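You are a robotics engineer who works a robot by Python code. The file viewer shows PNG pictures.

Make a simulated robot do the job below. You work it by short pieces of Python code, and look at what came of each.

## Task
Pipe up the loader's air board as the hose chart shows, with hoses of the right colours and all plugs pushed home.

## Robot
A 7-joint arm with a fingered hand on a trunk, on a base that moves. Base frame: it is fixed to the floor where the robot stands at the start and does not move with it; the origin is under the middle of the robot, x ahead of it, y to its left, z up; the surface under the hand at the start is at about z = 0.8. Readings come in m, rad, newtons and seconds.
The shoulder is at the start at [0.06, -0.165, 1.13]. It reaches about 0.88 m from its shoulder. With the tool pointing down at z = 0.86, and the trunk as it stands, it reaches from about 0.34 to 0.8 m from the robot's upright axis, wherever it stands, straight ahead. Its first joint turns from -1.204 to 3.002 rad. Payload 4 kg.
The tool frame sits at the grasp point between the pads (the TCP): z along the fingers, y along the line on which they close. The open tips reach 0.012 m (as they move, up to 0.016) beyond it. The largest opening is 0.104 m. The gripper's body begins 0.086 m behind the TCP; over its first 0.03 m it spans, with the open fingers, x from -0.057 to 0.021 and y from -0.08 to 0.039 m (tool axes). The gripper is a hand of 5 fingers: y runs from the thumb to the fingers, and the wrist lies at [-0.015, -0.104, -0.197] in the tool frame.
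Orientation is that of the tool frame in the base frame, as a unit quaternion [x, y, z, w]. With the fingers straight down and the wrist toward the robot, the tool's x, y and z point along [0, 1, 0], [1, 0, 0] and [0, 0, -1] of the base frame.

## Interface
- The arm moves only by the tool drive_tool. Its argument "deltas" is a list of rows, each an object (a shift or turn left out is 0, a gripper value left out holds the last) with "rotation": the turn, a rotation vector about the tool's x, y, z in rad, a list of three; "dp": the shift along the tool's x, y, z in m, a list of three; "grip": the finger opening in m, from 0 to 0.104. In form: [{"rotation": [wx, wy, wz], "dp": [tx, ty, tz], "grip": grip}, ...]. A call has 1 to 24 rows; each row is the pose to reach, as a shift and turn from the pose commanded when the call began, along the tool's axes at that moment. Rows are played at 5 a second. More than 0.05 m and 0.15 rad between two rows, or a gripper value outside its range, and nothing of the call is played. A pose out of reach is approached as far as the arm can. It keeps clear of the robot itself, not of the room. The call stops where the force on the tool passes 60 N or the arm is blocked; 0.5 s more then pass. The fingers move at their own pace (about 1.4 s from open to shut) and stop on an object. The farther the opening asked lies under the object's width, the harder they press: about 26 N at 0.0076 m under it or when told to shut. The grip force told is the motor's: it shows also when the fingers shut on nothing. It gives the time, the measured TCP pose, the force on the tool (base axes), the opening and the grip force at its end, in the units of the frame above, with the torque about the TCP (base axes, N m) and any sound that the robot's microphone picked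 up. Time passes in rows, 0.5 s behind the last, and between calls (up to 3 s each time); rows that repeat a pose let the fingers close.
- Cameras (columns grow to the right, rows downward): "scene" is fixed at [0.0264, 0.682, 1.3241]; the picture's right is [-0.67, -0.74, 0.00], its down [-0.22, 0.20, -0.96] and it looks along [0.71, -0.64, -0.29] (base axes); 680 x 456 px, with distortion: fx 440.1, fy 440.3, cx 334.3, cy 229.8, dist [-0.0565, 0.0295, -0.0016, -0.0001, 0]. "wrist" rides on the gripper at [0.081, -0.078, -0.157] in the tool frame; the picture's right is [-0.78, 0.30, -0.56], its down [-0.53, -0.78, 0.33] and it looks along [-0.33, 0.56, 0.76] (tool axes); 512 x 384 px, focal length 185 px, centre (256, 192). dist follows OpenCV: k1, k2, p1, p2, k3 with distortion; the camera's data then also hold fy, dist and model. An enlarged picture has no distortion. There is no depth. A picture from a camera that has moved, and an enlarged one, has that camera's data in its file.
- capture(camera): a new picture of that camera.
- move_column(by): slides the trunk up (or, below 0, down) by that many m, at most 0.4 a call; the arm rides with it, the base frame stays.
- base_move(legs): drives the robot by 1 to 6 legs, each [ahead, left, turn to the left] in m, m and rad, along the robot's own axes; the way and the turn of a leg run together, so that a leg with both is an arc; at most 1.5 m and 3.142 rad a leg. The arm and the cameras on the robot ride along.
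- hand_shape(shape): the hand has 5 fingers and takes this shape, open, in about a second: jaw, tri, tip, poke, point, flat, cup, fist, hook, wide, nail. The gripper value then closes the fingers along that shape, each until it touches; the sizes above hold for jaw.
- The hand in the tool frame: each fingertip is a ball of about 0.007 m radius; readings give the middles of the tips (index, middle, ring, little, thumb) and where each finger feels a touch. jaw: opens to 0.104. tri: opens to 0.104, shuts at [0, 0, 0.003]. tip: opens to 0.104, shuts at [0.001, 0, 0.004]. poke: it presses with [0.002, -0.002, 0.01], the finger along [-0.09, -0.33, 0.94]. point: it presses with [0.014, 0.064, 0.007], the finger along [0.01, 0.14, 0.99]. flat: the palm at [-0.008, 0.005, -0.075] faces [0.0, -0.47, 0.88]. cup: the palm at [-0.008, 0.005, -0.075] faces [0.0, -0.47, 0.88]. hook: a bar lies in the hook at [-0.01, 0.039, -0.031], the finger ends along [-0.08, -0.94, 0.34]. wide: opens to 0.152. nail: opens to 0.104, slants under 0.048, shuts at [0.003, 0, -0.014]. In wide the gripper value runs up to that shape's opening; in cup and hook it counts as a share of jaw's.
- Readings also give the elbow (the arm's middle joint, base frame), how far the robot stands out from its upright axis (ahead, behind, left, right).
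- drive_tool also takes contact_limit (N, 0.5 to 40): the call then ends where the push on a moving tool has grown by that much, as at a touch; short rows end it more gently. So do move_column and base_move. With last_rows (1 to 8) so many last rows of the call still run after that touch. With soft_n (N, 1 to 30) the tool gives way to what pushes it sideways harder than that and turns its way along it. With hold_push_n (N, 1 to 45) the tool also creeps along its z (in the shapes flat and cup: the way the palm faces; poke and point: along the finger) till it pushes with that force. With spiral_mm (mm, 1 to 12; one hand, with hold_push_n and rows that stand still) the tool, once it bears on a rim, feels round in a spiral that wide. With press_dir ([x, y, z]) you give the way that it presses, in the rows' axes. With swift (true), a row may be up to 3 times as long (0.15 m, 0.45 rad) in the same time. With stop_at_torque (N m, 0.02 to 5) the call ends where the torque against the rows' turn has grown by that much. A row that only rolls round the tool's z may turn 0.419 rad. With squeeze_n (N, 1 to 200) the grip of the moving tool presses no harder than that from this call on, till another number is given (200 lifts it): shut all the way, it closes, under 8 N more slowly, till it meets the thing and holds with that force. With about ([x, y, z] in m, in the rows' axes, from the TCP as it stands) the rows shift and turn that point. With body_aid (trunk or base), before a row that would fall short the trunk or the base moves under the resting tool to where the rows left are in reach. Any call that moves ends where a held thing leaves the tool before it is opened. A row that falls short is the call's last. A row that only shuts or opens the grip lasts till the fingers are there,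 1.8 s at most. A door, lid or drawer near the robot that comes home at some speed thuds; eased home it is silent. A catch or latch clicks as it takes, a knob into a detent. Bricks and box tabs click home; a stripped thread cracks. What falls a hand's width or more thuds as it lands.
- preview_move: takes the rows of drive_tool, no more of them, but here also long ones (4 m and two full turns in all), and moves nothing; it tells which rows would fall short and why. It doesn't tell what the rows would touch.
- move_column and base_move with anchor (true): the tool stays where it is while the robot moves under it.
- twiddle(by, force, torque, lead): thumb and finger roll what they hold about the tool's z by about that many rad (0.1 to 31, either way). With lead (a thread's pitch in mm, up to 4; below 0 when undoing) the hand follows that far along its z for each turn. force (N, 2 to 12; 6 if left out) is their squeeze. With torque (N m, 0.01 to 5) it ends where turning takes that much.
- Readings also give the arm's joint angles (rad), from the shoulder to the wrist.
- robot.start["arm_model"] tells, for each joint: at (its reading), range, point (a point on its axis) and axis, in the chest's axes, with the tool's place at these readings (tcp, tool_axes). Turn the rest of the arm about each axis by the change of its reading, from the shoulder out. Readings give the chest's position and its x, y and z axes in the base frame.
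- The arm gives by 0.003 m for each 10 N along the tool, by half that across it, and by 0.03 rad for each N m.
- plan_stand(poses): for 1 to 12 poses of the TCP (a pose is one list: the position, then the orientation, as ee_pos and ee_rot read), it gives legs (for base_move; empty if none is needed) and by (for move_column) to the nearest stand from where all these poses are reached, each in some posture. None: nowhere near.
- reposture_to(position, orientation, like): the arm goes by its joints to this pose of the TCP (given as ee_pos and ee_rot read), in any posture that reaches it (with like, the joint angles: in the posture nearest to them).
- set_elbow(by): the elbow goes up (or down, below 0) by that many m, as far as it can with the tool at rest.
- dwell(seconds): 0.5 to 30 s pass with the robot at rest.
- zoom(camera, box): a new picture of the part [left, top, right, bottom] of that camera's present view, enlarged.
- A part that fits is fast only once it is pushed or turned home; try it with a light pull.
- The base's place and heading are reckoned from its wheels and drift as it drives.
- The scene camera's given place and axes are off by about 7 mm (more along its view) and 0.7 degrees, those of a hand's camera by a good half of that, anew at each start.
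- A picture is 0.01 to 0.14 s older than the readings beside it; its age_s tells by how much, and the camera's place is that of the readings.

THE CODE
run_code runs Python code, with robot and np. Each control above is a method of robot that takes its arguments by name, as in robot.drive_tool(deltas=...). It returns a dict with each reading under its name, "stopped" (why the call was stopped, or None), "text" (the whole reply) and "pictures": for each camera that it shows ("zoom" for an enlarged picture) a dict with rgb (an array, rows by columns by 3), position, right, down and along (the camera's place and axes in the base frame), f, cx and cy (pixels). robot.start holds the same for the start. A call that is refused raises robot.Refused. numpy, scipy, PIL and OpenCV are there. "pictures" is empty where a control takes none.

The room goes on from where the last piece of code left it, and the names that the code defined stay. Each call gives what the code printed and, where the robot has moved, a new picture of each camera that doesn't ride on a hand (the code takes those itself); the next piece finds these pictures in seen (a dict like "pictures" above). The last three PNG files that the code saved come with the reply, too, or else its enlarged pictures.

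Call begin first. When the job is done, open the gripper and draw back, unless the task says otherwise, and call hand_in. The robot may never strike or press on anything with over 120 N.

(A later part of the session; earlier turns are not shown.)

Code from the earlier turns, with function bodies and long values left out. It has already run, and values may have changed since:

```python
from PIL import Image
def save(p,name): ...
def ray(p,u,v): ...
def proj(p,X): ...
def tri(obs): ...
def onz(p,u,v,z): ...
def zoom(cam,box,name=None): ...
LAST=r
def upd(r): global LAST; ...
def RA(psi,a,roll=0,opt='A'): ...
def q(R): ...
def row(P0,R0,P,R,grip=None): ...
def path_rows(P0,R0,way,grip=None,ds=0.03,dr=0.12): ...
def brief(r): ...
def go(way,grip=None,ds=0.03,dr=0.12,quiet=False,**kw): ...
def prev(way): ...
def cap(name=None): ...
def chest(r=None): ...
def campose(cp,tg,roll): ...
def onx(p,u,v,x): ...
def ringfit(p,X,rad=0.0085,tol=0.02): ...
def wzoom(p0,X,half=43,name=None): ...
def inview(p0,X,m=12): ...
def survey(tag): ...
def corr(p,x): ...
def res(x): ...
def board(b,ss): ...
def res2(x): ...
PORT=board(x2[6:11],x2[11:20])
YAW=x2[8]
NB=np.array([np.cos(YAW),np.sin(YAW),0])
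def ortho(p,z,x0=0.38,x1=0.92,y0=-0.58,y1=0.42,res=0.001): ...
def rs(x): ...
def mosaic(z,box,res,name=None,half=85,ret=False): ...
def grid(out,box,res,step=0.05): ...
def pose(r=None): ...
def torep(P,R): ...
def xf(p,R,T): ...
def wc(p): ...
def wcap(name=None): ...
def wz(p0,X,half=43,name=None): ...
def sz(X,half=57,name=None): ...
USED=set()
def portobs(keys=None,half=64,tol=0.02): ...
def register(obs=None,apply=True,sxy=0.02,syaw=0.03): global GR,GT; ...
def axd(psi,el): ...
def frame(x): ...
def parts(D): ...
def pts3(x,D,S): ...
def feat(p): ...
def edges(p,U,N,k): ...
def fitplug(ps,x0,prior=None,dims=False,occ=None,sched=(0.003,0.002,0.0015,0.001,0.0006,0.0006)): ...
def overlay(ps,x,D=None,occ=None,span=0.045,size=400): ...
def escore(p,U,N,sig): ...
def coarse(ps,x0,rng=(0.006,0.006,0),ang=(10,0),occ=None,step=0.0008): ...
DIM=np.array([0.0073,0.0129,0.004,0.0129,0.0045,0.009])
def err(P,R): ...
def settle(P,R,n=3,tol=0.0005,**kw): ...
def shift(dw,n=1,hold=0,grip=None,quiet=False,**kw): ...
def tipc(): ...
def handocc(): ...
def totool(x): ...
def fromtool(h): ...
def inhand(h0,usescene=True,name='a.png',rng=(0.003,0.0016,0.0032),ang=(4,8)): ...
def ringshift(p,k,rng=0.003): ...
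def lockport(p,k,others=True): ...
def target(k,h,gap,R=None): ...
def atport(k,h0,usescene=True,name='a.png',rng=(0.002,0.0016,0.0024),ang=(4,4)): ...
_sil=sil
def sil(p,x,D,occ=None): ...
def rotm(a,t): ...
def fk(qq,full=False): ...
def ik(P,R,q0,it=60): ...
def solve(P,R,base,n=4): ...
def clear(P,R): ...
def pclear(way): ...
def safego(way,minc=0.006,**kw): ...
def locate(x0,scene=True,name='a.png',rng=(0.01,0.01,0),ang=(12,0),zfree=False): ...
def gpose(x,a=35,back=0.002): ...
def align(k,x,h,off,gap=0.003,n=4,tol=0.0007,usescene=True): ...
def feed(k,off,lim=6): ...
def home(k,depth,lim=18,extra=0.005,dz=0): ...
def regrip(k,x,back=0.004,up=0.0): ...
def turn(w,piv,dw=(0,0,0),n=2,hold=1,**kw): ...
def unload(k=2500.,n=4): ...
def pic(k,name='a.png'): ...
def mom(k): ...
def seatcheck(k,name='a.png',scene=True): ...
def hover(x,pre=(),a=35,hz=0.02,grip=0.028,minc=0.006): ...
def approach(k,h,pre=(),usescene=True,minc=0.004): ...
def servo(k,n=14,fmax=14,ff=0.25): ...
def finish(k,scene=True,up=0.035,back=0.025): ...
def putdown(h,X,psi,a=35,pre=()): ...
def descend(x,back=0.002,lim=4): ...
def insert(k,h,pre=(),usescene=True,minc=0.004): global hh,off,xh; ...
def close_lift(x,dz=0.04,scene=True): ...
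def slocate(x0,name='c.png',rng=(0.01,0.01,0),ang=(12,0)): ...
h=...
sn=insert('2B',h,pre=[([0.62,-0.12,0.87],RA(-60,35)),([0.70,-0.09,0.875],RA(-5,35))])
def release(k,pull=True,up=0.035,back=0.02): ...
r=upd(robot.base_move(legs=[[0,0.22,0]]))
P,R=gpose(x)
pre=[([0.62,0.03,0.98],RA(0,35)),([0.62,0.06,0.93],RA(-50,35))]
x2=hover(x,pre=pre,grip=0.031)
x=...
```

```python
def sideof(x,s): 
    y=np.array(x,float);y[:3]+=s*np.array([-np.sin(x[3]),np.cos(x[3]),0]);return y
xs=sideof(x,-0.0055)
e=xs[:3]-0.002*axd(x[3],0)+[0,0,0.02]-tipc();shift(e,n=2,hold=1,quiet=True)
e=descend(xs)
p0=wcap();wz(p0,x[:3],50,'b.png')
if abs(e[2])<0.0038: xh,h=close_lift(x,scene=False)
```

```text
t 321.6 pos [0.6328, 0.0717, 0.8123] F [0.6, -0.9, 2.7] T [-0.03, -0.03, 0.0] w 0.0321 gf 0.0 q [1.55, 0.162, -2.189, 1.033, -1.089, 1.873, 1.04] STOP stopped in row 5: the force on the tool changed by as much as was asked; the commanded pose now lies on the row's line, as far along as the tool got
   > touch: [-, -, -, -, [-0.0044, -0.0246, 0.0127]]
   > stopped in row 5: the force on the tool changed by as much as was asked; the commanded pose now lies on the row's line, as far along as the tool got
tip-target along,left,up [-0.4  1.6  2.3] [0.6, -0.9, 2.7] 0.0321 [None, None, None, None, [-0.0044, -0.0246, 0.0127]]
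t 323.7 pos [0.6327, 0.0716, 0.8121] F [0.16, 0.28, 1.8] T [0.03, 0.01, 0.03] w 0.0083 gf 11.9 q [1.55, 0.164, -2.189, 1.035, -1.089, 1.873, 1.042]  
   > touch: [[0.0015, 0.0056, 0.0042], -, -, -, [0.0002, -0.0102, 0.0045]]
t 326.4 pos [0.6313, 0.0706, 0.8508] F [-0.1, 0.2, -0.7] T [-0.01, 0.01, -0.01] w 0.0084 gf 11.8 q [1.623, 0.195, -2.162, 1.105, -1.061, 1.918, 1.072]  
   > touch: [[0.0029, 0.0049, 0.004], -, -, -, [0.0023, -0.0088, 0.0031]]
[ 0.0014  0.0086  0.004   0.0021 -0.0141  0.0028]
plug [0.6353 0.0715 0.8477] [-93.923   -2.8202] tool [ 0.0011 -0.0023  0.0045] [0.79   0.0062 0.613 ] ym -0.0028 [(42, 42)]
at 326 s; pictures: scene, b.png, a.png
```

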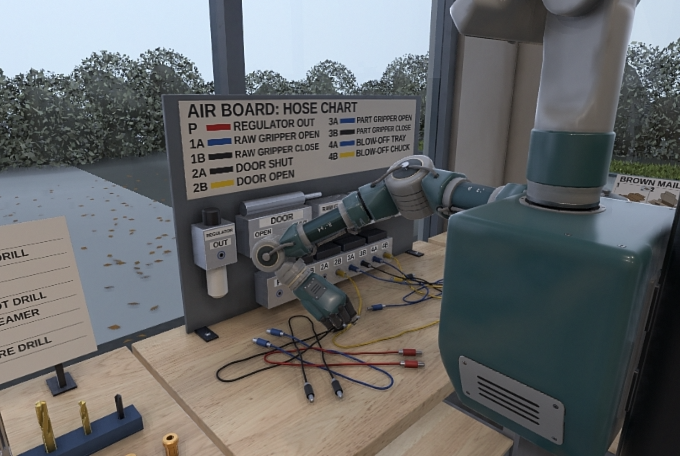

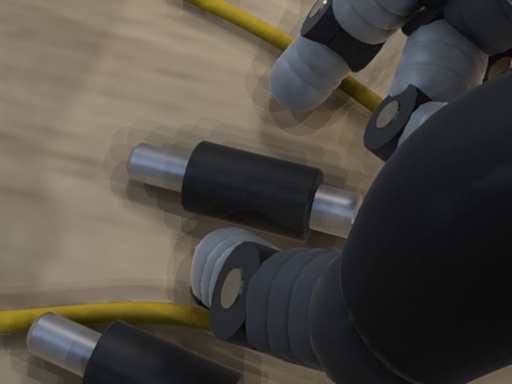

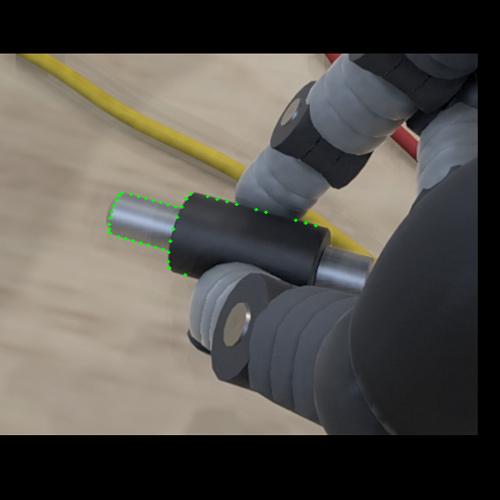

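```python
sn=insert('2A',h,pre=[([0.63,0.01,0.88],RA(-65,35)),([0.70,-0.035,0.885],RA(-10,35))])
if sn: finish('2A')
```

```text
clear (0.0451, 'pip-2B')
t 336.0 pos [0.7715, -0.0442, 0.8663] F [-0.4, 0.7, -0.2] T [0.02, 0.0, -0.03] w 0.0083 gf 11.2 q [1.726, 0.698, -2.199, 1.726, -2.391, 1.426, -0.084]  
   > touch: [[0.0024, 0.0049, 0.0044], -, -, -, [0.0024, -0.0088, 0.0031]]
plug [ 0.7762 -0.0382  0.8632] [-3.6169  4.0607] tool [ 0.0003 -0.0011  0.0041] [0.828  0.0906 0.5534] ym -0.0028 [(22, 37), (27, 39)]
clear (0.0165, 'pip-2B')
  ring [('2A', [0.8, 0.1], 0.56)]
  ring [('1A', [0.1, 0.1], 0.61), ('1B', [0.1, 0.0], 0.57), ('2A', [-0.0, -0.0], 0.47)]
2A tip (in,left,up) mm [-8.1  2.  -0.8] yaw,el [4.2 1.5] tool [ 0.0025 -0.0033  0.0042] [0.8445 0.0248 0.535 ] ym -0.0023 [(41, 48), (38, 48)]
  ring [('2A', [0.9, -1.1], 0.42)]
  ring [('1A', [0.2, -0.1], 0.6), ('1B', [0.1, -0.0], 0.56), ('2A', [-0.1, -0.1], 0.41)]
2A tip (in,left,up) mm [-5.9  0.5 -0.6] yaw,el [-0.5 -0.7] tool [ 0.002  -0.0017  0.0053] [0.8387 0.0266 0.544 ] ym -0.0023 [(43, 48), (31, 41)]
clear (0.0172, 'pip-2B') (0.016, 'pip-2B')
t 344.5 pos [0.8187, -0.0475, 0.8562] F [-2.6, 0.3, -0.2] T [0.02, 0.0, 0.0] w 0.0072 gf 26.6 q [1.686, 0.604, -2.157, 1.461, -2.253, 1.316, -0.3] STOP stopped in row 12: the force on the tool changed by as much as was asked; the commanded pose now lies on the row's line, as far along as the tool got
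   > touch: [[0.0008, 0.0061, 0.0039], -, -, -, [0.0013, -0.0075, 0.0021]]
   > stopped in row 12: the force on the tool changed by as much as was asked; the commanded pose now lies on the row's line, as far along as the tool got
tip depth by arm 5.5
  ring [('2A', [1.5, -1.5], 0.22)]
  ring [('1A', [0.1, 0.1], 0.58), ('1B', [0.1, 0.1], 0.53), ('2A', [-0.2, 0.1], 0.25)]
2A tip (in,left,up) mm [4.  0.2 0.4] yaw,el [2.  0.4] tool [ 0.0004 -0.0026  0.0051] [ 0.8499 -0.0152  0.5268] ym -0.0025 [(30, 31), (22, 29)]
0 F [-3.8 -0.1  0.6] m [-0.03 -0.01 -0.01] d [ 0.5  0.1 -1.2] gf 25.7 tips [  1  10   4   2 -13   2]  
1 F [-3.8 -0.6  0.5] m [ 0.01 -0.01 -0.03] d [ 3.2  0.2 -1.3] gf 26.4 tips [  1  10   4   2 -13   2]  
2 F [-6.  -1.5  0.9] m [-0.01 -0.02 -0.04] d [ 2.9  1.9 -1.4] gf 26.1 tips [  1  10   4   2 -13   2]  
3 F [-9.2 -2.   0.4] m [-0.01 -0.05 -0.03] d [ 4.9  0.7 -1. ] gf 25.8 tips [  1  10   4   2 -13   2]  
4 F [-12.5  -3.2   1.6] m [-0.02  0.01 -0.01] d [ 5.8  1.7 -2.4] gf 26.1 tips [  1  10   4   0 -11   2]  
5 F [-10.8  -4.    1.8] m [ 0.02  0.01 -0.01] d [ 9.3  1.2 -1.3] gf 26.1 tips [  1  10   4   1 -11   2] snap 
final push [-12.8, -4.0, 2.5]
unloaded [0.88, -1.2, -0.57]
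pull N 2.5 moved mm -0.7
t 357.2 pos [0.7995, -0.0459, 0.8883] F [-0.8, -0.3, -0.2] T [0.0, 0.03, 0.01] w 0.031 gf 0.1 q [1.758, 0.661, -2.142, 1.583, -2.239, 1.391, -0.302]  
2A gap mm -0.4 [(35, 36)] ring 0.21
2A gap mm -0.4 [(38, 41)] ring 0.28
at 357 s; pictures: scene, b.png, a.png, c.png
```

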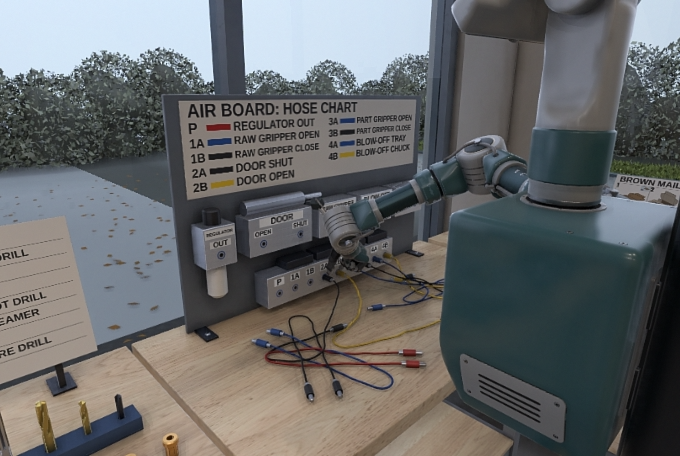

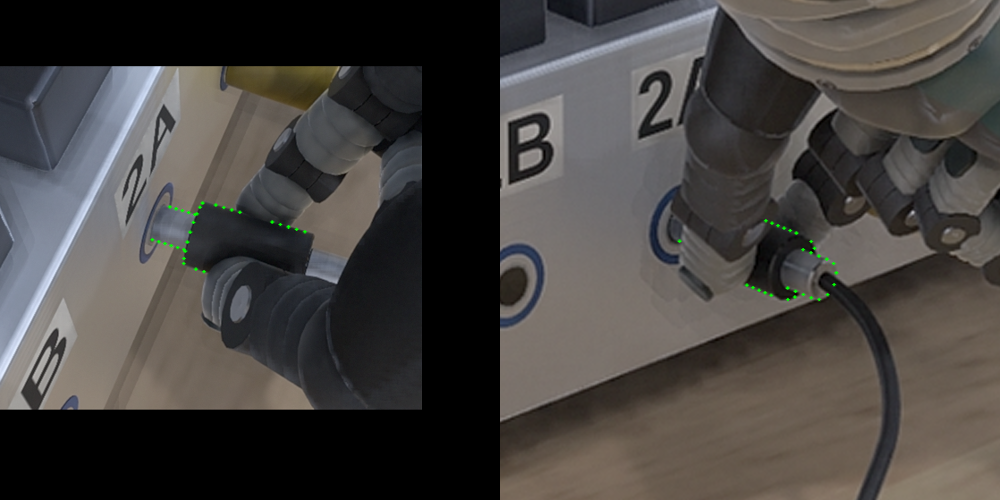

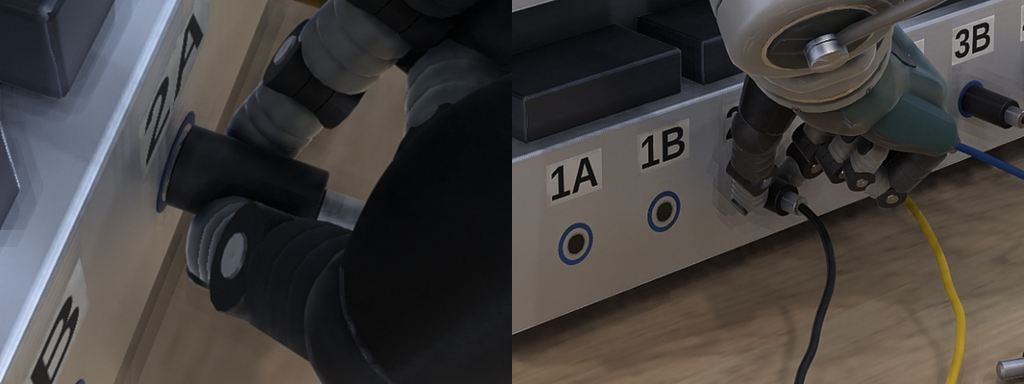

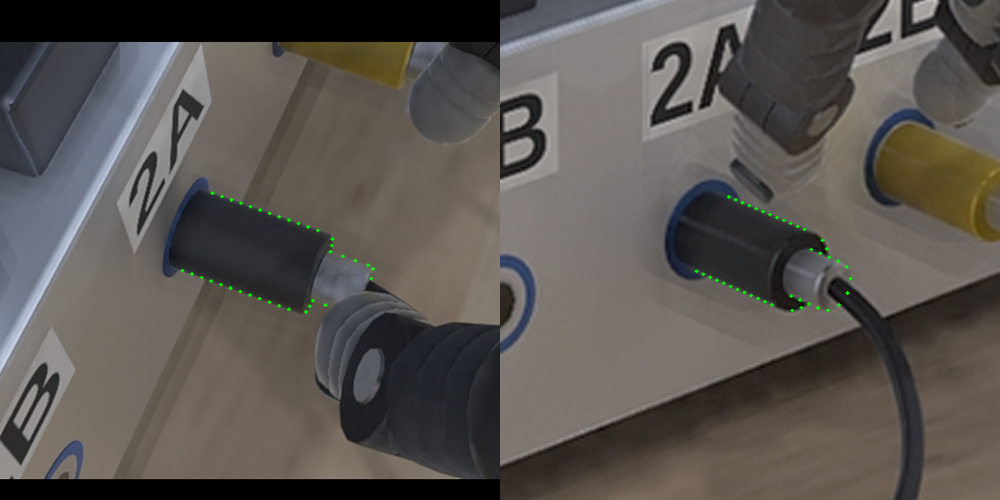

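```python
safego([([0.70,-0.02,0.98],RA(10,35)),([0.57,0.05,1.04],RA(70,12))])
mosaic(0.807,(0.42,0.86,-0.15,0.42),0.0006,'a.png')
x=locate(np.r_[0.519,0.212,0.807,np.radians(157),0],scene=True,name='c.png')
P,R=gpose(x);pre=[([0.58,0.1,1.0],RA(0,25)),([0.55,0.15,0.96],RA(-70,25)),([0.52,0.2,0.93],RA(-140,30))]
print(prev(pre+[(P+[0,0,0.07],R),(P+[0,0,0.02],R),(P,R)]),clear(P,R))
for by in (0.213,0.28,0.35):
    for cz in (1.13,1.25,1.35):
        b=solve(P,R,(0.134,by,0,cz),3); print(by,cz,b and (np.round(b[0],2),round(b[1],2)))
```

```text
clear (0.0658, 'cam-face')
t 360.7 pos [0.5695, 0.0462, 1.0409] F [-0.4, -0.1, -0.9] T [0.02, -0.02, 0.04] w 0.0307 gf 0.1 q [2.337, 1.143, -2.068, 2.416, -1.878, 1.325, -1.436]  
plug [0.5213 0.2137 0.8081] [149.9791   0.881 ] [(71, 75), (46, 71)]
would fall short: row 3, 4, 5, 6 (row 3: joint 7 at its end (1 is at the shoulder); short by 0.015 m and 1.169 rad; another posture of the arm reaches the last pose; with body_aid the robot looks for a place from which the rows are in reach) (0.0126, 'pip4-table')
0.213 1.13 (array([ 1.61,  0.8 , -2.15,  1.89, -0.69,  0.49,  2.62]), np.float64(0.38))
0.213 1.25 (array([ 1.12,  0.75, -1.85,  1.64, -0.93,  0.55,  2.56]), np.float64(0.45))
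0.213 1.35 (array([ 0.79,  0.62, -1.59,  1.32, -1.01,  0.66,  2.36]), np.float64(0.64))
0.28 1.13 (array([ 1.41,  1.02, -1.89,  1.87, -0.86,  0.72,  2.63]), np.float64(0.38))
0.28 1.25 (array([ 0.99,  0.9 , -1.66,  1.62, -0.95,  0.71,  2.45]), np.float64(0.55))
0.28 1.35 (array([ 0.76,  0.74, -1.53,  1.31, -0.93,  0.75,  2.22]), np.float64(0.78))
0.35 1.13 (array([ 1.23,  1.17, -1.66,  1.81, -0.87,  0.92,  2.52]), np.float64(0.49))
0.35 1.25 (array([ 0.93,  1.02, -1.58,  1.56, -0.88,  0.85,  2.29]), np.float64(0.72))
0.35 1.35 (array([ 0.76,  0.83, -1.53,  1.24, -0.82,  0.86,  2.05]), np.float64(0.95))
at 361 s; pictures: scene, a.png, c.png
```

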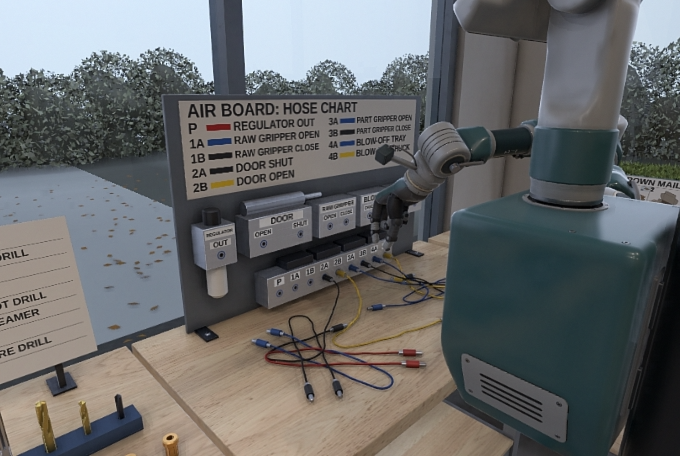

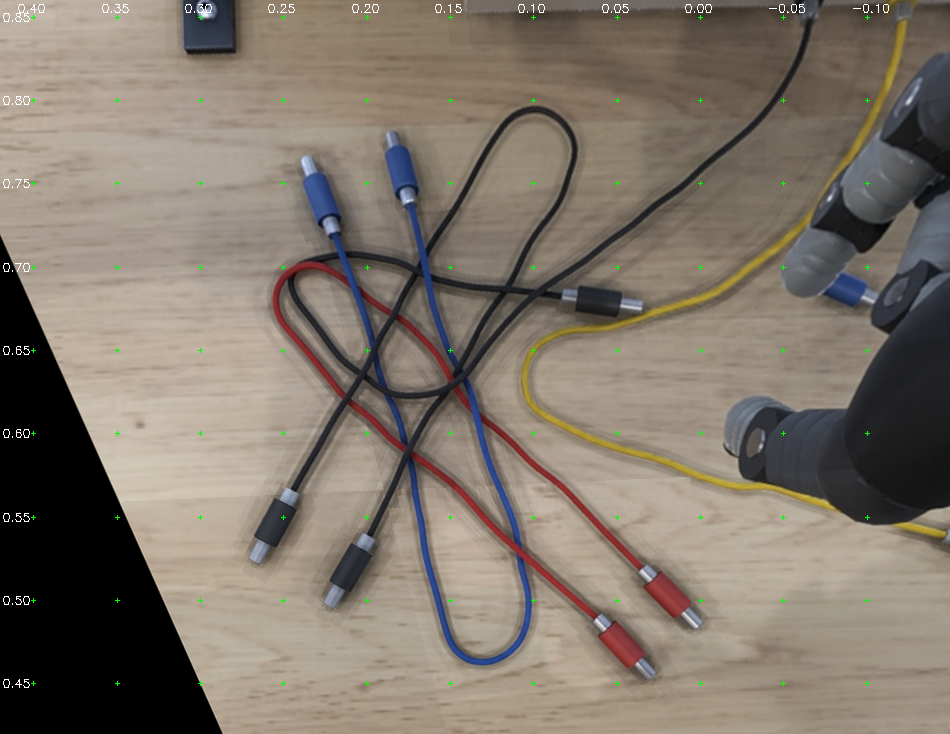

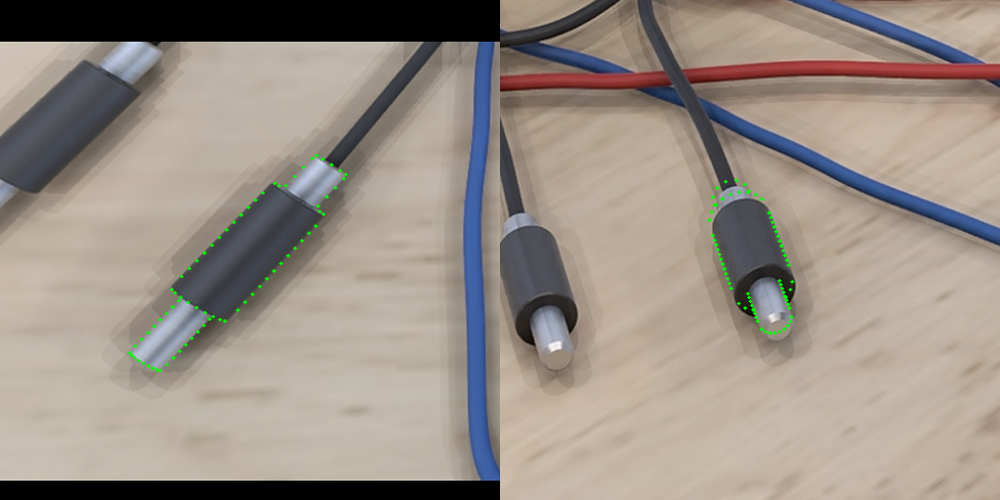

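```python
x=locate(np.r_[0.546,0.255,0.807,np.radians(155),0],scene=False,name='c.png')
safego([([0.58,0.1,1.0],RA(0,25)),([0.56,0.17,0.96],RA(-75,25))])
P,R=gpose(x);pre=[([0.54,0.23,0.93],RA(-140,30))]
print(prev(pre+[(P+[0,0,0.07],R),(P+[0,0,0.02],R),(P,R)]),clear(P,R))
x2=hover(x,pre=pre,grip=0.034)
if x2 is not None:
    x=x2;e=descend(x)
    if abs(e[2])<0.0038: xh,h=close_lift(x,scene=False)
```

```text
plug [0.5482 0.2594 0.8069] [151.6978   0.7294] [(75, 75)]
clear (0.1565, 'wrist-face')
t 365.6 pos [0.5586, 0.1667, 0.9609] F [0.4, 0.8, 0.3] T [0.0, -0.02, 0.01] w 0.0307 gf 0.1 q [1.958, 0.127, -2.119, 1.545, -0.826, 1.826, 1.063]  
every row is in reach (0.0114, 'pip4-table')
clear (0.0314, 'pip4-table')
t 370.5 pos [0.5479, 0.2529, 0.8299] F [0.2, 0.2, -0.5] T [0.0, 0.01, 0.0] w 0.0347 gf 0.0 q [1.702, 0.583, -2.258, 1.775, -0.372, 0.456, 2.431]  
plug [0.5485 0.2569 0.8069] [151.6411  -0.2791] [(48, 49)]
tip-target along,left,up [ 0.8 -1.1  2. ] [0.89, -0.27, 4.38] 0.034 [None, None, None, None, [-0.0051, -0.0274, 0.0121]]
t 376.7 pos [0.5493, 0.2513, 0.8123] F [-0.45, -0.23, 5.04] T [0.04, 0.05, 0.05] w 0.0056 gf 25.8 q [1.653, 0.576, -2.25, 1.737, -0.372, 0.461, 2.398]  
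   > touch: [[0.0008, 0.0056, 0.0048], -, -, -, [-0.001, -0.0102, 0.0057]]
t 379.3 pos [0.5501, 0.2509, 0.8509] F [0.1, 1.0, -0.9] T [0.04, 0.01, 0.03] w 0.0078 gf 11.5 q [1.758, 0.592, -2.267, 1.796, -0.358, 0.475, 2.454]  
   > touch: [[0.0003, 0.004, 0.0047], -, -, -, [0.0013, -0.0082, 0.0039]]
[ 0.001   0.0089  0.0041  0.0028 -0.0117  0.0022]
plug [0.5458 0.2568 0.8405] [150.8536   0.5337] tool [-0.0012 -0.0015  0.0119] [0.8207 0.0171 0.571 ] ym -0.0014 [(41, 41)]
at 380 s; pictures: scene, c.png, b.png, a.png
```

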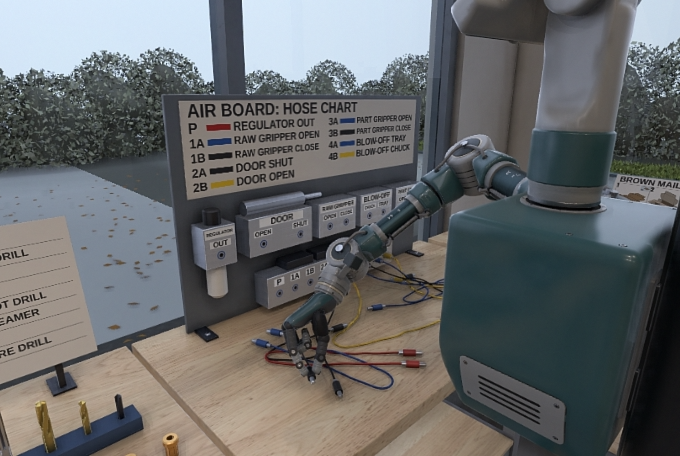

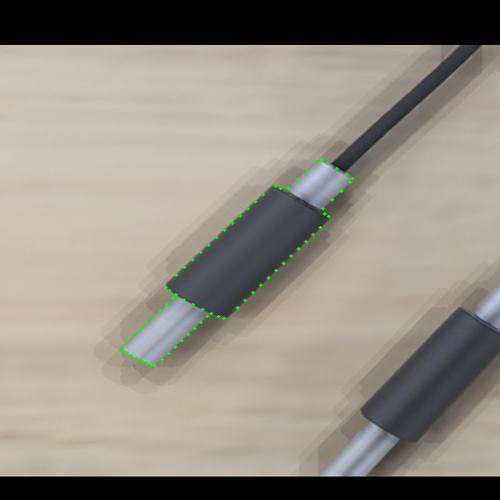

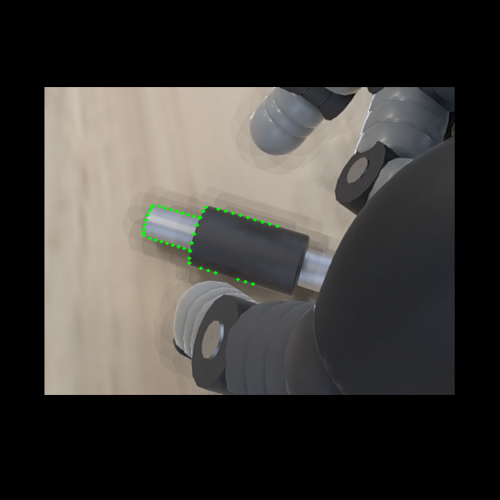

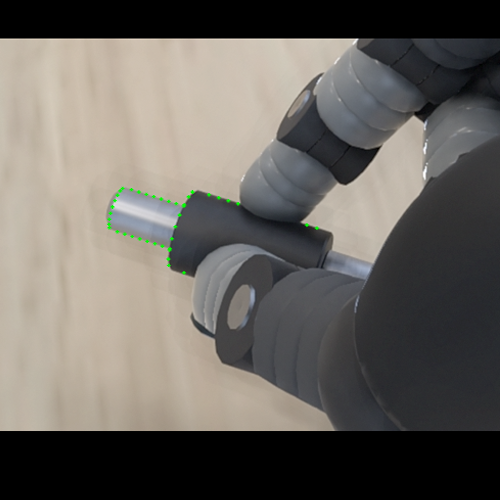

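```python
def close_lift(x,dz=0.04,scene=True,sq=10):
    r=upd(robot.drive_tool(deltas=[{'grip':0.0}]*8,squeeze_n=sq)); brief(r)
    h0=list(totool(x));f=np.array(r['fingertips']);h0[0][1]=(f[0,1]+f[4,1])/2+0.001
    shift([0,0,0.004],n=2,hold=3,quiet=True)
    shift([0,0,dz-0.004],n=5,hold=1);f=np.array(LAST['fingertips']);print(f[[0,4]].ravel(),'span',np.linalg.norm(f[0]-f[4]))
    return inhand(h0,usescene=scene,rng=(0.004,0.0024,0.0024) if scene else (0.004,0.003,0.0),ang=(12,4) if scene else (12,0))
def setdown(h):
    x=fromtool(h);shift([0,0,0.807+0.008-x[2]],n=6,quiet=True,contact_limit=4)
    shift([0,0,-0.014],n=10,contact_limit=2,quiet=True)
    x=fromtool(h);shift([0,0,0],n=1,grip=0.034,quiet=True,squeeze_n=200); shift([0,0,0.018],n=2,hold=2,quiet=True)
    return locate(np.r_[x[:2],0.807,x[3],0],scene=False,rng=(0.008,0.008,0),ang=(24,0),name='b.png')
x=setdown(h)
P,R=gpose(x); safego([(P+[0,0,0.018],R)],quiet=True)
e=descend(x)
if abs(e[2])<0.0038: xh,h=close_lift(x,scene=True)
```

```text
t 383.5 pos [0.5523, 0.2506, 0.8148] F [0.5, -0.2, 2.4] T [0.01, 0.06, 0.01] w 0.0072 gf 11.9 q [1.662, 0.576, -2.255, 1.738, -0.363, 0.459, 2.393] STOP stopped in row 9: the force on the tool changed by as much as was asked; the commanded pose now lies on the row's line, as far along as the tool got
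   > touch: [[-0.0004, 0.0046, 0.005], -, -, -, [0.0009, -0.0077, 0.0048]]
   > stopped in row 9: the force on the tool changed by as much as was asked; the commanded pose now lies on the row's line, as far along as the tool got
plug [0.5487 0.2563 0.8069] [151.9309  -0.0838] [(46, 47)]
clear (0.0294, 'pip4-table')
t 389.5 pos [0.5512, 0.2488, 0.8119] F [0.62, -0.59, 3.91] T [-0.04, 0.03, -0.01] w 0.0329 gf 0.1 q [1.663, 0.574, -2.264, 1.738, -0.361, 0.454, 2.388] STOP stopped in row 6: the force on the tool changed by as much as was asked; the commanded pose now lies on the row's line, as far along as the tool got
   > touch: [-, -, -, -, [-0.0056, -0.0266, 0.0125]]
   > stopped in row 6: the force on the tool changed by as much as was asked; the commanded pose now lies on the row's line, as far along as the tool got
tip-target along,left,up [-1.   0.8  2. ] [0.62, -0.59, 3.91] 0.0329 [None, None, None, None, [-0.0056, -0.0266, 0.0125]]
t 391.8 pos [0.5514, 0.2488, 0.8118] F [-0.09, -0.46, 1.93] T [-0.01, 0.0, 0.03] w 0.0076 gf 4.3 q [1.663, 0.576, -2.262, 1.738, -0.363, 0.454, 2.388]  
   > touch: [[-0.0002, 0.0057, 0.0048], -, -, -, [0.0006, -0.0097, 0.0055]]
t 394.3 pos [0.5521, 0.2482, 0.8522] F [0.6, -0.2, 1.0] T [0.03, 0.02, -0.02] w 0.0076 gf 4.2 q [1.772, 0.59, -2.281, 1.801, -0.347, 0.471, 2.443]  
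   > touch: [[0.0004, 0.0052, 0.0049], -, -, -, [0.0001, -0.0087, 0.0045]]
[ 0.001   0.0098  0.0045  0.0008 -0.0152  0.0032] span 0.025034576089880176
plug [0.5459 0.254  0.8458] [153.1874   1.6843] tool [ 0.0025 -0.0025  0.0095] [ 0.8367 -0.025   0.547 ] ym -0.0027 [(49, 50), (49, 55)]
at 394 s; pictures: scene, b.png, a.png
```

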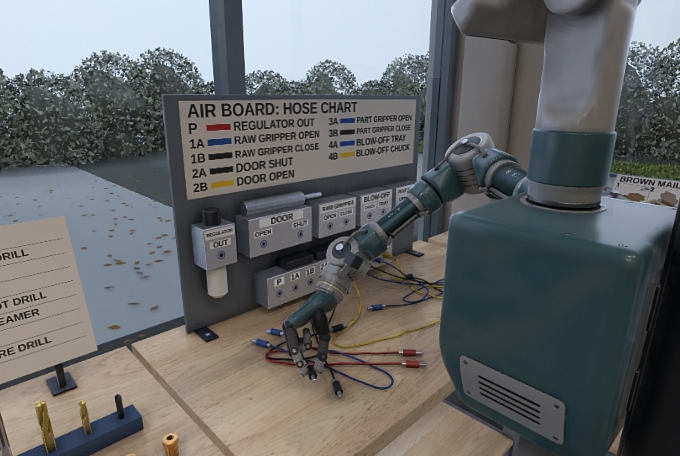

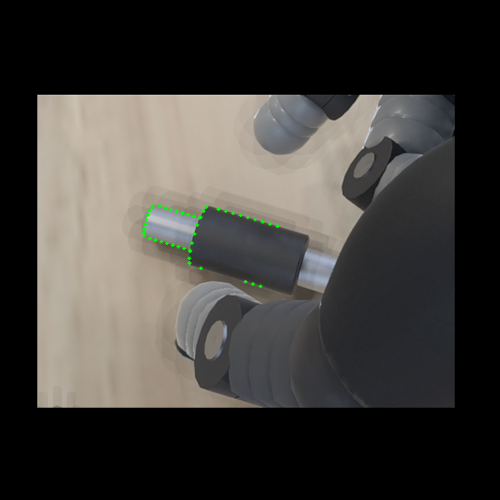

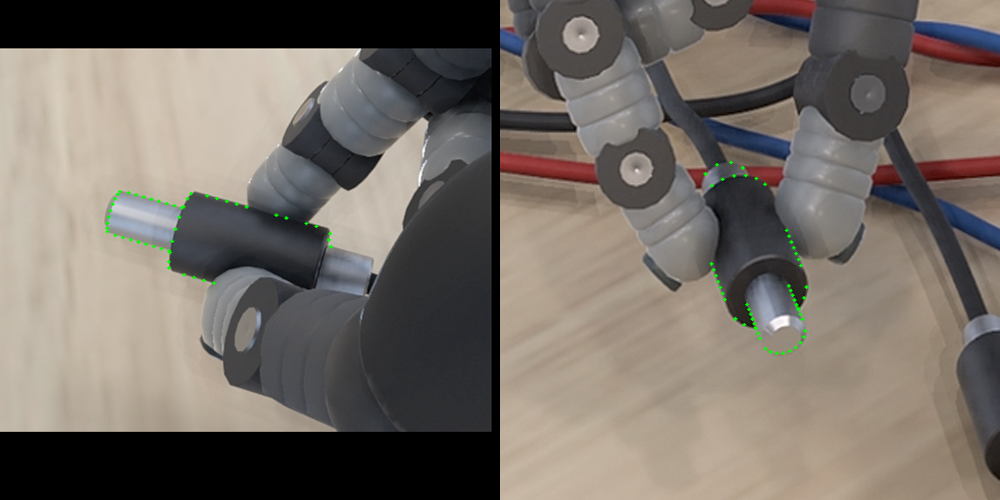

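```python
r=upd(robot.drive_tool(deltas=[{'grip':0.0}]*3,squeeze_n=20)); brief(r)
r=safego([([0.55,0.22,0.88],RA(-180,35)),([0.58,0.12,0.885],RA(-120,35))],contact_limit=6)
if r and not r['stopped']:
    sn=insert('1B',h,pre=[([0.63,0.05,0.885],RA(-70,35)),([0.71,0.015,0.885],RA(-5,35))])
    if sn: finish('1B')
```

```text
t 395.0 pos [0.5523, 0.2483, 0.8521] F [0.13, -0.16, -0.35] T [-0.02, 0.01, 0.03] w 0.0076 gf 8.9 q [1.772, 0.592, -2.279, 1.799, -0.346, 0.473, 2.443]  
   > touch: [[0.0001, 0.005, 0.0061], -, -, -, [0.0005, -0.0096, 0.0044]]
clear (0.0474, 'wrist-face')
t 401.3 pos [0.5767, 0.1185, 0.8856] F [-0.4, 0.4, -0.2] T [0.03, -0.01, 0.04] w 0.0074 gf 9.1 q [1.709, 0.272, -2.168, 1.241, -0.698, 1.782, 1.503]  
   > touch: [[0.0008, 0.0053, 0.0054], -, -, -, [-0.0003, -0.0094, 0.0053]]
clear (0.0505, 'pip-2A')
t 411.1 pos [0.7654, -0.0005, 0.8655] F [-0.5, 0.1, -0.1] T [0.0, 0.03, -0.01] w 0.0083 gf 8.8 q [1.766, 0.557, -2.211, 1.686, -2.208, 1.484, -0.075]  
   > touch: [[0.0011, 0.004, 0.0049], -, -, -, [-0.0007, -0.0092, 0.0046]]
plug [0.774  0.0069 0.8593] [-1.973  2.265] tool [ 0.0022 -0.0027  0.0088] [0.8559 0.0311 0.5162] ym -0.0027 [(39, 45), (32, 40)]
clear (0.0213, 'pip-2A')
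  ring [('1B', [1.0, -1.0], 0.44)]
  ring [('P', [0.2, 0.1], 0.64), ('1A', [0.2, 0.0], 0.59), ('1B', [0.0, 0.0], 0.47)]
1B tip (in,left,up) mm [-9.1  0.5  2.4] yaw,el [0.4 0.2] tool [ 0.0014 -0.0037  0.0079] [0.8555 0.0234 0.5173] ym -0.0027 [(38, 49), (29, 42)]
  ring [('1B', [0.4, -1.2], 0.36)]
  ring [('P', [0.1, 0.1], 0.64), ('1A', [0.1, 0.1], 0.59), ('1B', [-0.1, 0.0], 0.41)]
1B tip (in,left,up) mm [-5.9  0.5 -1.2] yaw,el [0.8 0.2] tool [ 0.0013 -0.0025  0.0079] [0.8598 0.0148 0.5104] ym -0.0027 [(41, 43), (31, 41)]
  ring [('1B', [1.2, -0.5], 0.38)]
  ring [('P', [0.2, 0.0], 0.63), ('1A', [0.2, 0.1], 0.58), ('1B', [-0.0, 0.1], 0.4)]
1B tip (in,left,up) mm [-5.   0.8  0.1] yaw,el [ 0.6 -0.1] tool [ 0.0007 -0.0028  0.0091] [0.8576 0.0186 0.514 ] ym -0.0027 [(41, 42), (32, 42)]
  ring [('1B', [0.6, -0.9], 0.36)]
  ring [('P', [0.1, 0.1], 0.65), ('1A', [0.1, 0.1], 0.59), ('1B', [-0.1, 0.0], 0.41)]
1B tip (in,left,up) mm [-4.4 -0.9 -0.7] yaw,el [ 0.3 -0.4] tool [ 0.0011 -0.0033  0.0084] [0.8543 0.0245 0.5192] ym -0.0027 [(43, 45), (32, 42)]
  ring [('1B', [-0.0, -1.4], 0.32)]
  ring [('P', [0.2, 0.0], 0.64), ('1A', [0.2, 0.1], 0.58), ('1B', [-0.1, 0.1], 0.39)]
1B tip (in,left,up) mm [-3.9 -0.1  1. ] yaw,el [-0.6 -0.1] tool [ 0.0012 -0.0024  0.0083] [0.8573 0.04   0.5133] ym -0.0027 [(43, 43), (31, 41)]
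clear (0.0211, 'pip-2A') (0.0152, 'cam-face')
t 419.2 pos [0.8166, 0.0026, 0.8579] F [-1.7, 0.5, 0.1] T [0.01, -0.01, -0.04] w 0.0052 gf 20.1 q [1.723, 0.492, -2.185, 1.463, -2.169, 1.368, -0.264] STOP stopped in row 10: the force on the tool changed by as much as was asked; the commanded pose now lies on the row's line, as far along as the tool got
   > touch: [[0.0005, 0.0038, 0.0052], -, -, -, [0.0002, -0.0074, 0.0054]]
   > stopped in row 10: the force on the tool changed by as much as was asked; the commanded pose now lies on the row's line, as far along as the tool got
tip depth by arm 5.3
  ring [('1B', [1.3, -0.3], 0.23)]
  ring [('P', [0.2, 0.0], 0.63), ('1A', [0.1, 0.1], 0.57), ('1B', [-0.2, 0.2], 0.25)]
1B tip (in,left,up) mm [ 4.4 -0.3 -0.6] yaw,el [0.2 1.4] tool [ 0.0001 -0.0028  0.0085] [0.8709 0.0254 0.4908] ym -0.0018 [(27, 27), (29, 32)]
0 F [-2.7 -0.5  0.1] m [-0.03 -0.01 -0.01] d [ 0.7 -0.2  1.3] gf 11.4 tips [  2   7   3   1 -12   3]  
1 F [-3.3 -0.8  0.7] m [-0.01  0.    0.03] d [1.9 2.  1.4] gf 20.3 tips [  2   7   3   2 -12   2]  
2 F [-6.2 -1.1  0.8] m [ 0.01 -0.01  0.03] d [2.7 0.3 1.7] gf 20.1 tips [  2   7   3   2 -11   2]  
3 F [-8.9 -1.   2.3] m [ 0.03  0.   -0.04] d [ 3.8 -0.1  2.1] gf 20.0 tips [  1   8   4   2 -11   2]  
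4 F [-11.2  -1.6   2.6] m [-0.03  0.   -0.04] d [5.6 1.1 0.9] gf 20.1 tips [  1   8   4   2 -11   2]  
5 F [-11.4  -3.    3. ] m [-0.02 -0.02 -0.03] d [8.1 1.6 2.2] gf 19.7 tips [  1   8   4   2 -11   2] snap 
final push [-11.3, -2.5, 3.0]
unloaded [-0.01, -1.52, -0.49]
pull N 2.7 moved mm 0.7
t 432.6 pos [0.7994, 0.0048, 0.8964] F [0.2, 0.3, 0.3] T [-0.02, 0.01, 0.01] w 0.0269 gf 0.1 q [1.799, 0.541, -2.166, 1.578, -2.145, 1.436, -0.265]  
1B gap mm -3.5 [(27, 32)] ring 0.25
1B gap mm -4.7 [(31, 37)] ring 0.3
at 433 s; pictures: scene, b.png, a.png, c.png
```

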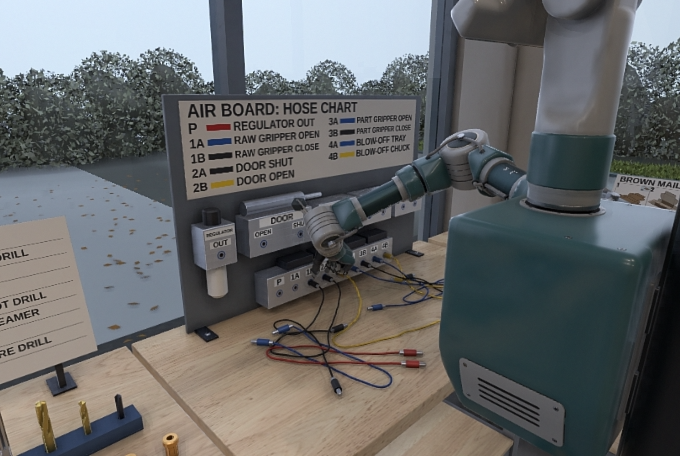

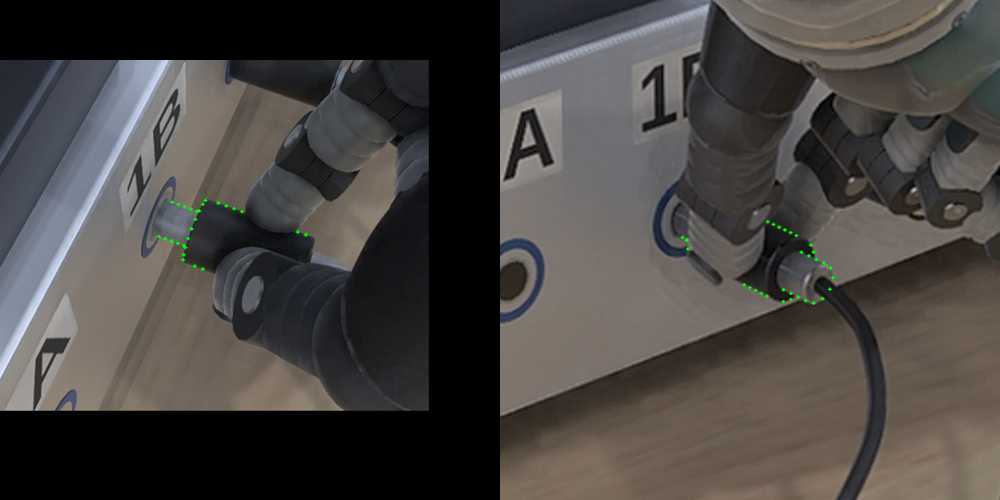

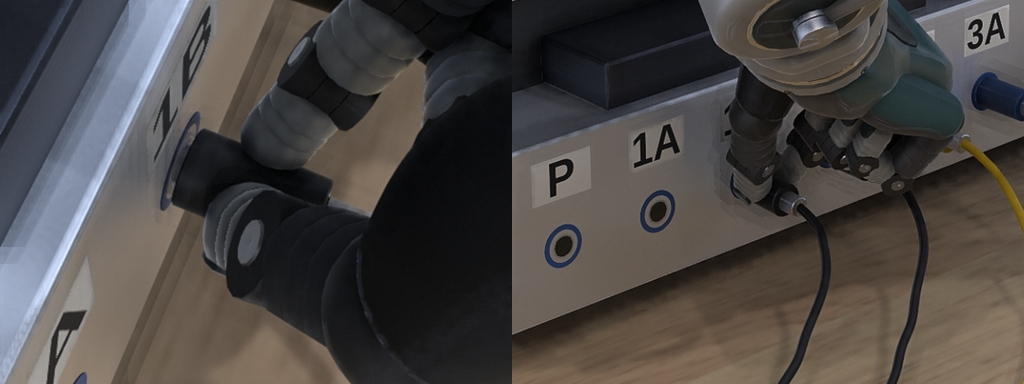

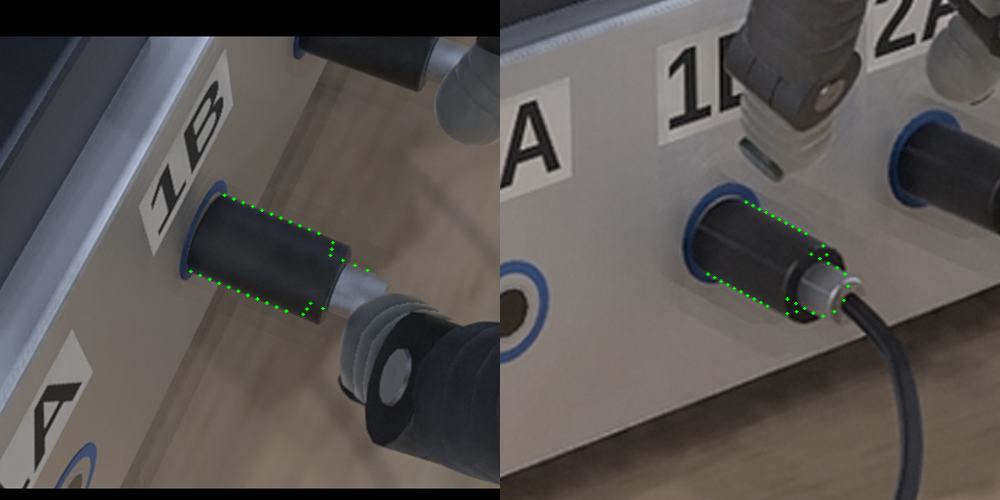

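```python
def gapfit(p,k,occ=None):
    x0=np.r_[PORT[k]-NB*0.0135,YAW,0];S,U,N=_sil(p,x0,DIM,occ)
    ok=(S[:,0]==2)|((S[:,0]==0)&(S[:,1]<0.95));S,U,N=S[ok],U[ok],N[ok]
    if len(S)<10: return None,None,0
    sc=p['f']/np.linalg.norm(x0[:3]-p['position']);best=(-1,)
    g=np.arange(-0.003,0.0081,0.0002)
    for yw in np.radians([-3,-1.5,0,1.5,3]):
        for el in np.radians([-3,-1.5,0,1.5,3]):
            d=axd(YAW+yw,el);x=np.r_[PORT[k]-d*0.0129,YAW+yw,el];U=proj(p,pts3(x,DIM,S));dU=proj(p,x[:3]-g[:,None]*d)-proj(p,x[:3])
            s_=escore(p,U[None]+dU[:,None],N[None],1.0)/len(S);j=s_.argmax()
            if s_[j]>best[0]: best=(s_[j],g[j],np.r_[x[:3]-g[j]*d,x[3:]])
    return best[1],best[2],best[0]
def seatcheck(k,name='a.png',scene=True):
    p0=wcap();X=PORT[k]-NB*0.015;ps=[wz(p0,X,43)]+([sz(X,57)] if scene else []);occ=handocc();out=[]
    for i,p in enumerate(ps):
        s_,sco,sc=ringshift(p,k);p=dict(p)
        if i==0 and sco>0.12: p['position']=p['position']-(p['right']*s_[0]+p['down']*s_[1])/sc
        g,x,s_=gapfit(p,k,occ)
        if g is None: continue
        print(k,['wrist','scene'][i],'gap mm',round(g*1000,1),'score',round(s_,2),'ring',round(sco,2));out.append(overlay([p],x,occ=occ,size=500))
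    if name: Image.fromarray(np.hstack(out)).save(name)
seatcheck('1B','c.png')
safego([([0.70,0.0,0.98],RA(10,35)),([0.59,0.03,1.04],RA(70,12))])
for k in ['1B','2A','2B','3A','3B','4A','4B']:
    g,x,s_=gapfit(sz(PORT[k]-NB*0.015,57),k);print(k,round(g*1000,1),round(s_,2),np.round(np.degrees([x[3]-YAW,x[4]]),1))
mosaic(0.807,(0.42,0.86,-0.15,0.42),0.0006,'a.png')
```

```text
1B wrist gap mm -0.2 score 0.72 ring 0.26
1B scene gap mm -0.8 score 0.78 ring 0.31
clear (0.0647, 'cam-face')
t 436.0 pos [0.5878, 0.0238, 1.0375] F [0.0, -0.2, 0.0] T [-0.01, -0.02, 0.01] w 0.0269 gf 0.1 q [2.356, 1.192, -2.11, 2.347, -1.874, 1.281, -1.545]  
1B -0.8 0.78 [-1.5  3. ]
2A 0.0 0.82 [-3.  -1.5]
2B 0.8 0.92 [-3.  0.]
3A 2.2 0.88 [-3. -3.]
3B -2.0 0.83 [3. 3.]
4A 2.2 0.89 [-3. -3.]
4B -1.2 0.92 [1.5 1.5]
at 436 s; pictures: scene, c.png, a.png
```

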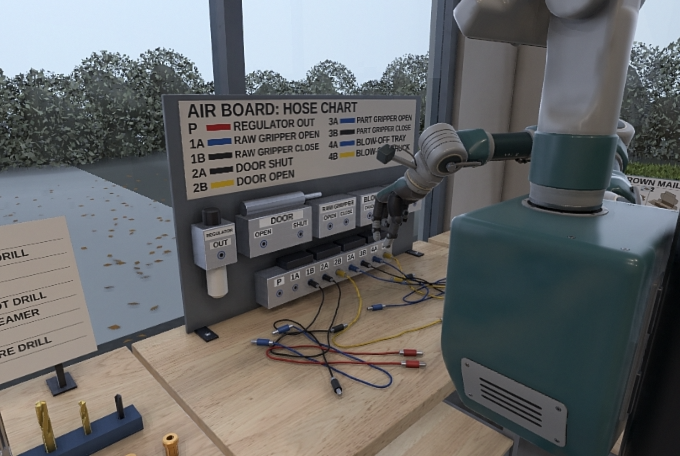

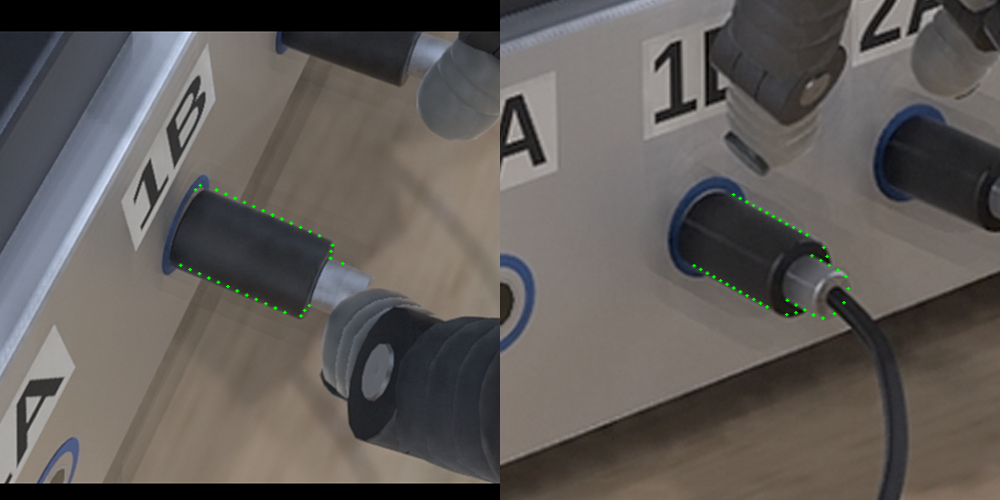

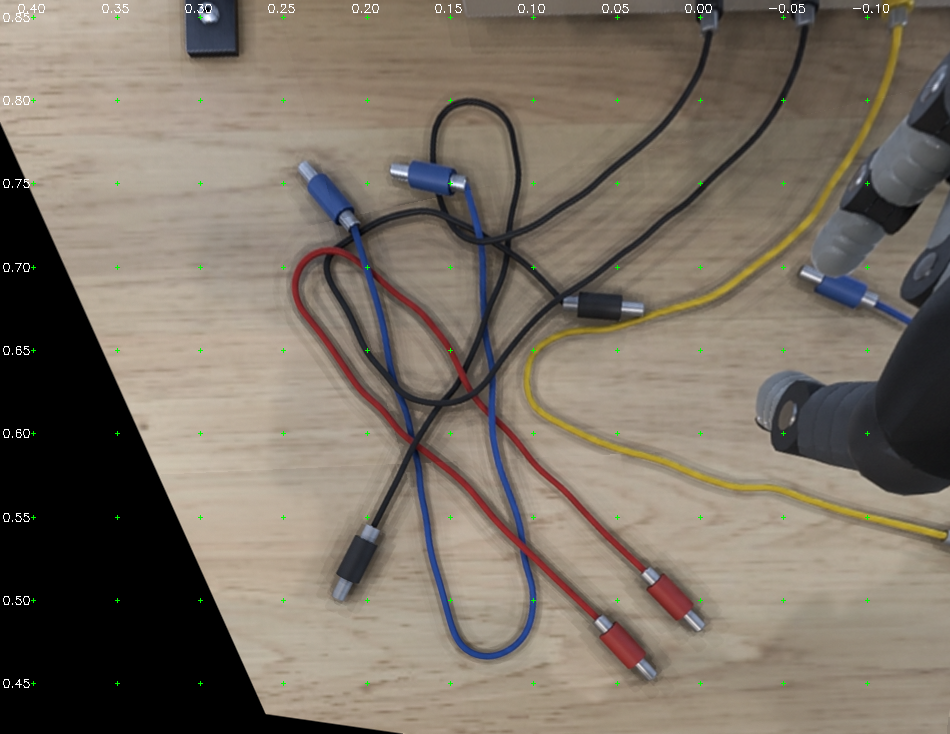

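```python
x=locate(np.r_[0.743,0.224,0.807,np.radians(40),0],scene=True,name='c.png')
x2=hover(x,pre=[([0.68,0.17,0.95],RA(40,35))],grip=0.034)
if x2 is not None:
    x=x2;e=descend(x)
    if abs(e[2])<0.0038:
        xh,h=close_lift(x,scene=True); r=upd(robot.drive_tool(deltas=[{'grip':0.0}]*3,squeeze_n=22)); brief(r)
```

```text
plug [0.7428 0.227  0.8062] [39.9185 -1.0113] [(63, 71), (67, 73)]
clear (0.0307, 'pip4-table')
t 439.0 pos [0.7364, 0.2188, 0.8295] F [-0.1, -0.7, -0.5] T [0.0, -0.05, -0.01] w 0.0319 gf 0.1 q [1.602, 0.34, -2.122, 1.778, -2.557, 1.307, -0.236]  
plug [0.7419 0.2257 0.807 ] [40.1451 -0.4685] [(49, 53)]
t 442.3 pos [0.7371, 0.2161, 0.8106] F [0.24, -0.16, 3.68] T [0.04, 0.0, -0.03] w 0.0366 gf 0.0 q [1.569, 0.333, -2.135, 1.751, -2.588, 1.292, -0.222] STOP stopped in row 6: the force on the tool changed by as much as was asked; the commanded pose now lies on the row's line, as far along as the tool got
   > touch: [-, -, -, -, [-0.0047, -0.0267, 0.0106]]
   > stopped in row 6: the force on the tool changed by as much as was asked; the commanded pose now lies on the row's line, as far along as the tool got
tip-target along,left,up [-1.4 -1.7  0.5] [0.24, -0.16, 3.68] 0.0366 [None, None, None, None, [-0.0047, -0.0267, 0.0106]]
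t 444.4 pos [0.7372, 0.2159, 0.8103] F [-0.23, 0.41, 2.27] T [0.02, 0.02, 0.0] w 0.0121 gf 4.5 q [1.567, 0.333, -2.135, 1.751, -2.588, 1.292, -0.22]  
   > touch: [[0.0012, 0.0063, 0.0035], -, -, -, [0.0003, -0.01, 0.0046]]
t 447.0 pos [0.7383, 0.2165, 0.8514] F [-0.1, 0.2, 0.4] T [0.0, -0.03, 0.0] w 0.0116 gf 4.7 q [1.641, 0.361, -2.096, 1.81, -2.52, 1.321, -0.267]  
   > touch: [[0.0008, 0.0064, 0.004], -, -, -, [0.0012, -0.008, 0.0031]]
[ 0.0014  0.0112  0.0028  0.0016 -0.0135  0.003 ] span 0.02470161938011352
plug [0.7446 0.2257 0.8449] [39.1436 -0.0208] tool [ 0.0016 -0.0004  0.009 ] [0.8207 0.0142 0.5712] ym -0.0012 [(29, 42), (49, 54)]
t 447.7 pos [0.7386, 0.2165, 0.8513] F [-0.31, 0.27, -0.05] T [0.0, -0.02, -0.01] w 0.0091 gf 10.1 q [1.641, 0.361, -2.096, 1.81, -2.52, 1.321, -0.267]  
   > touch: [[0.0012, 0.0062, 0.0038], -, -, -, [0.0008, -0.0087, 0.003]]
at 448 s; pictures: scene, c.png, b.png, a.png
```

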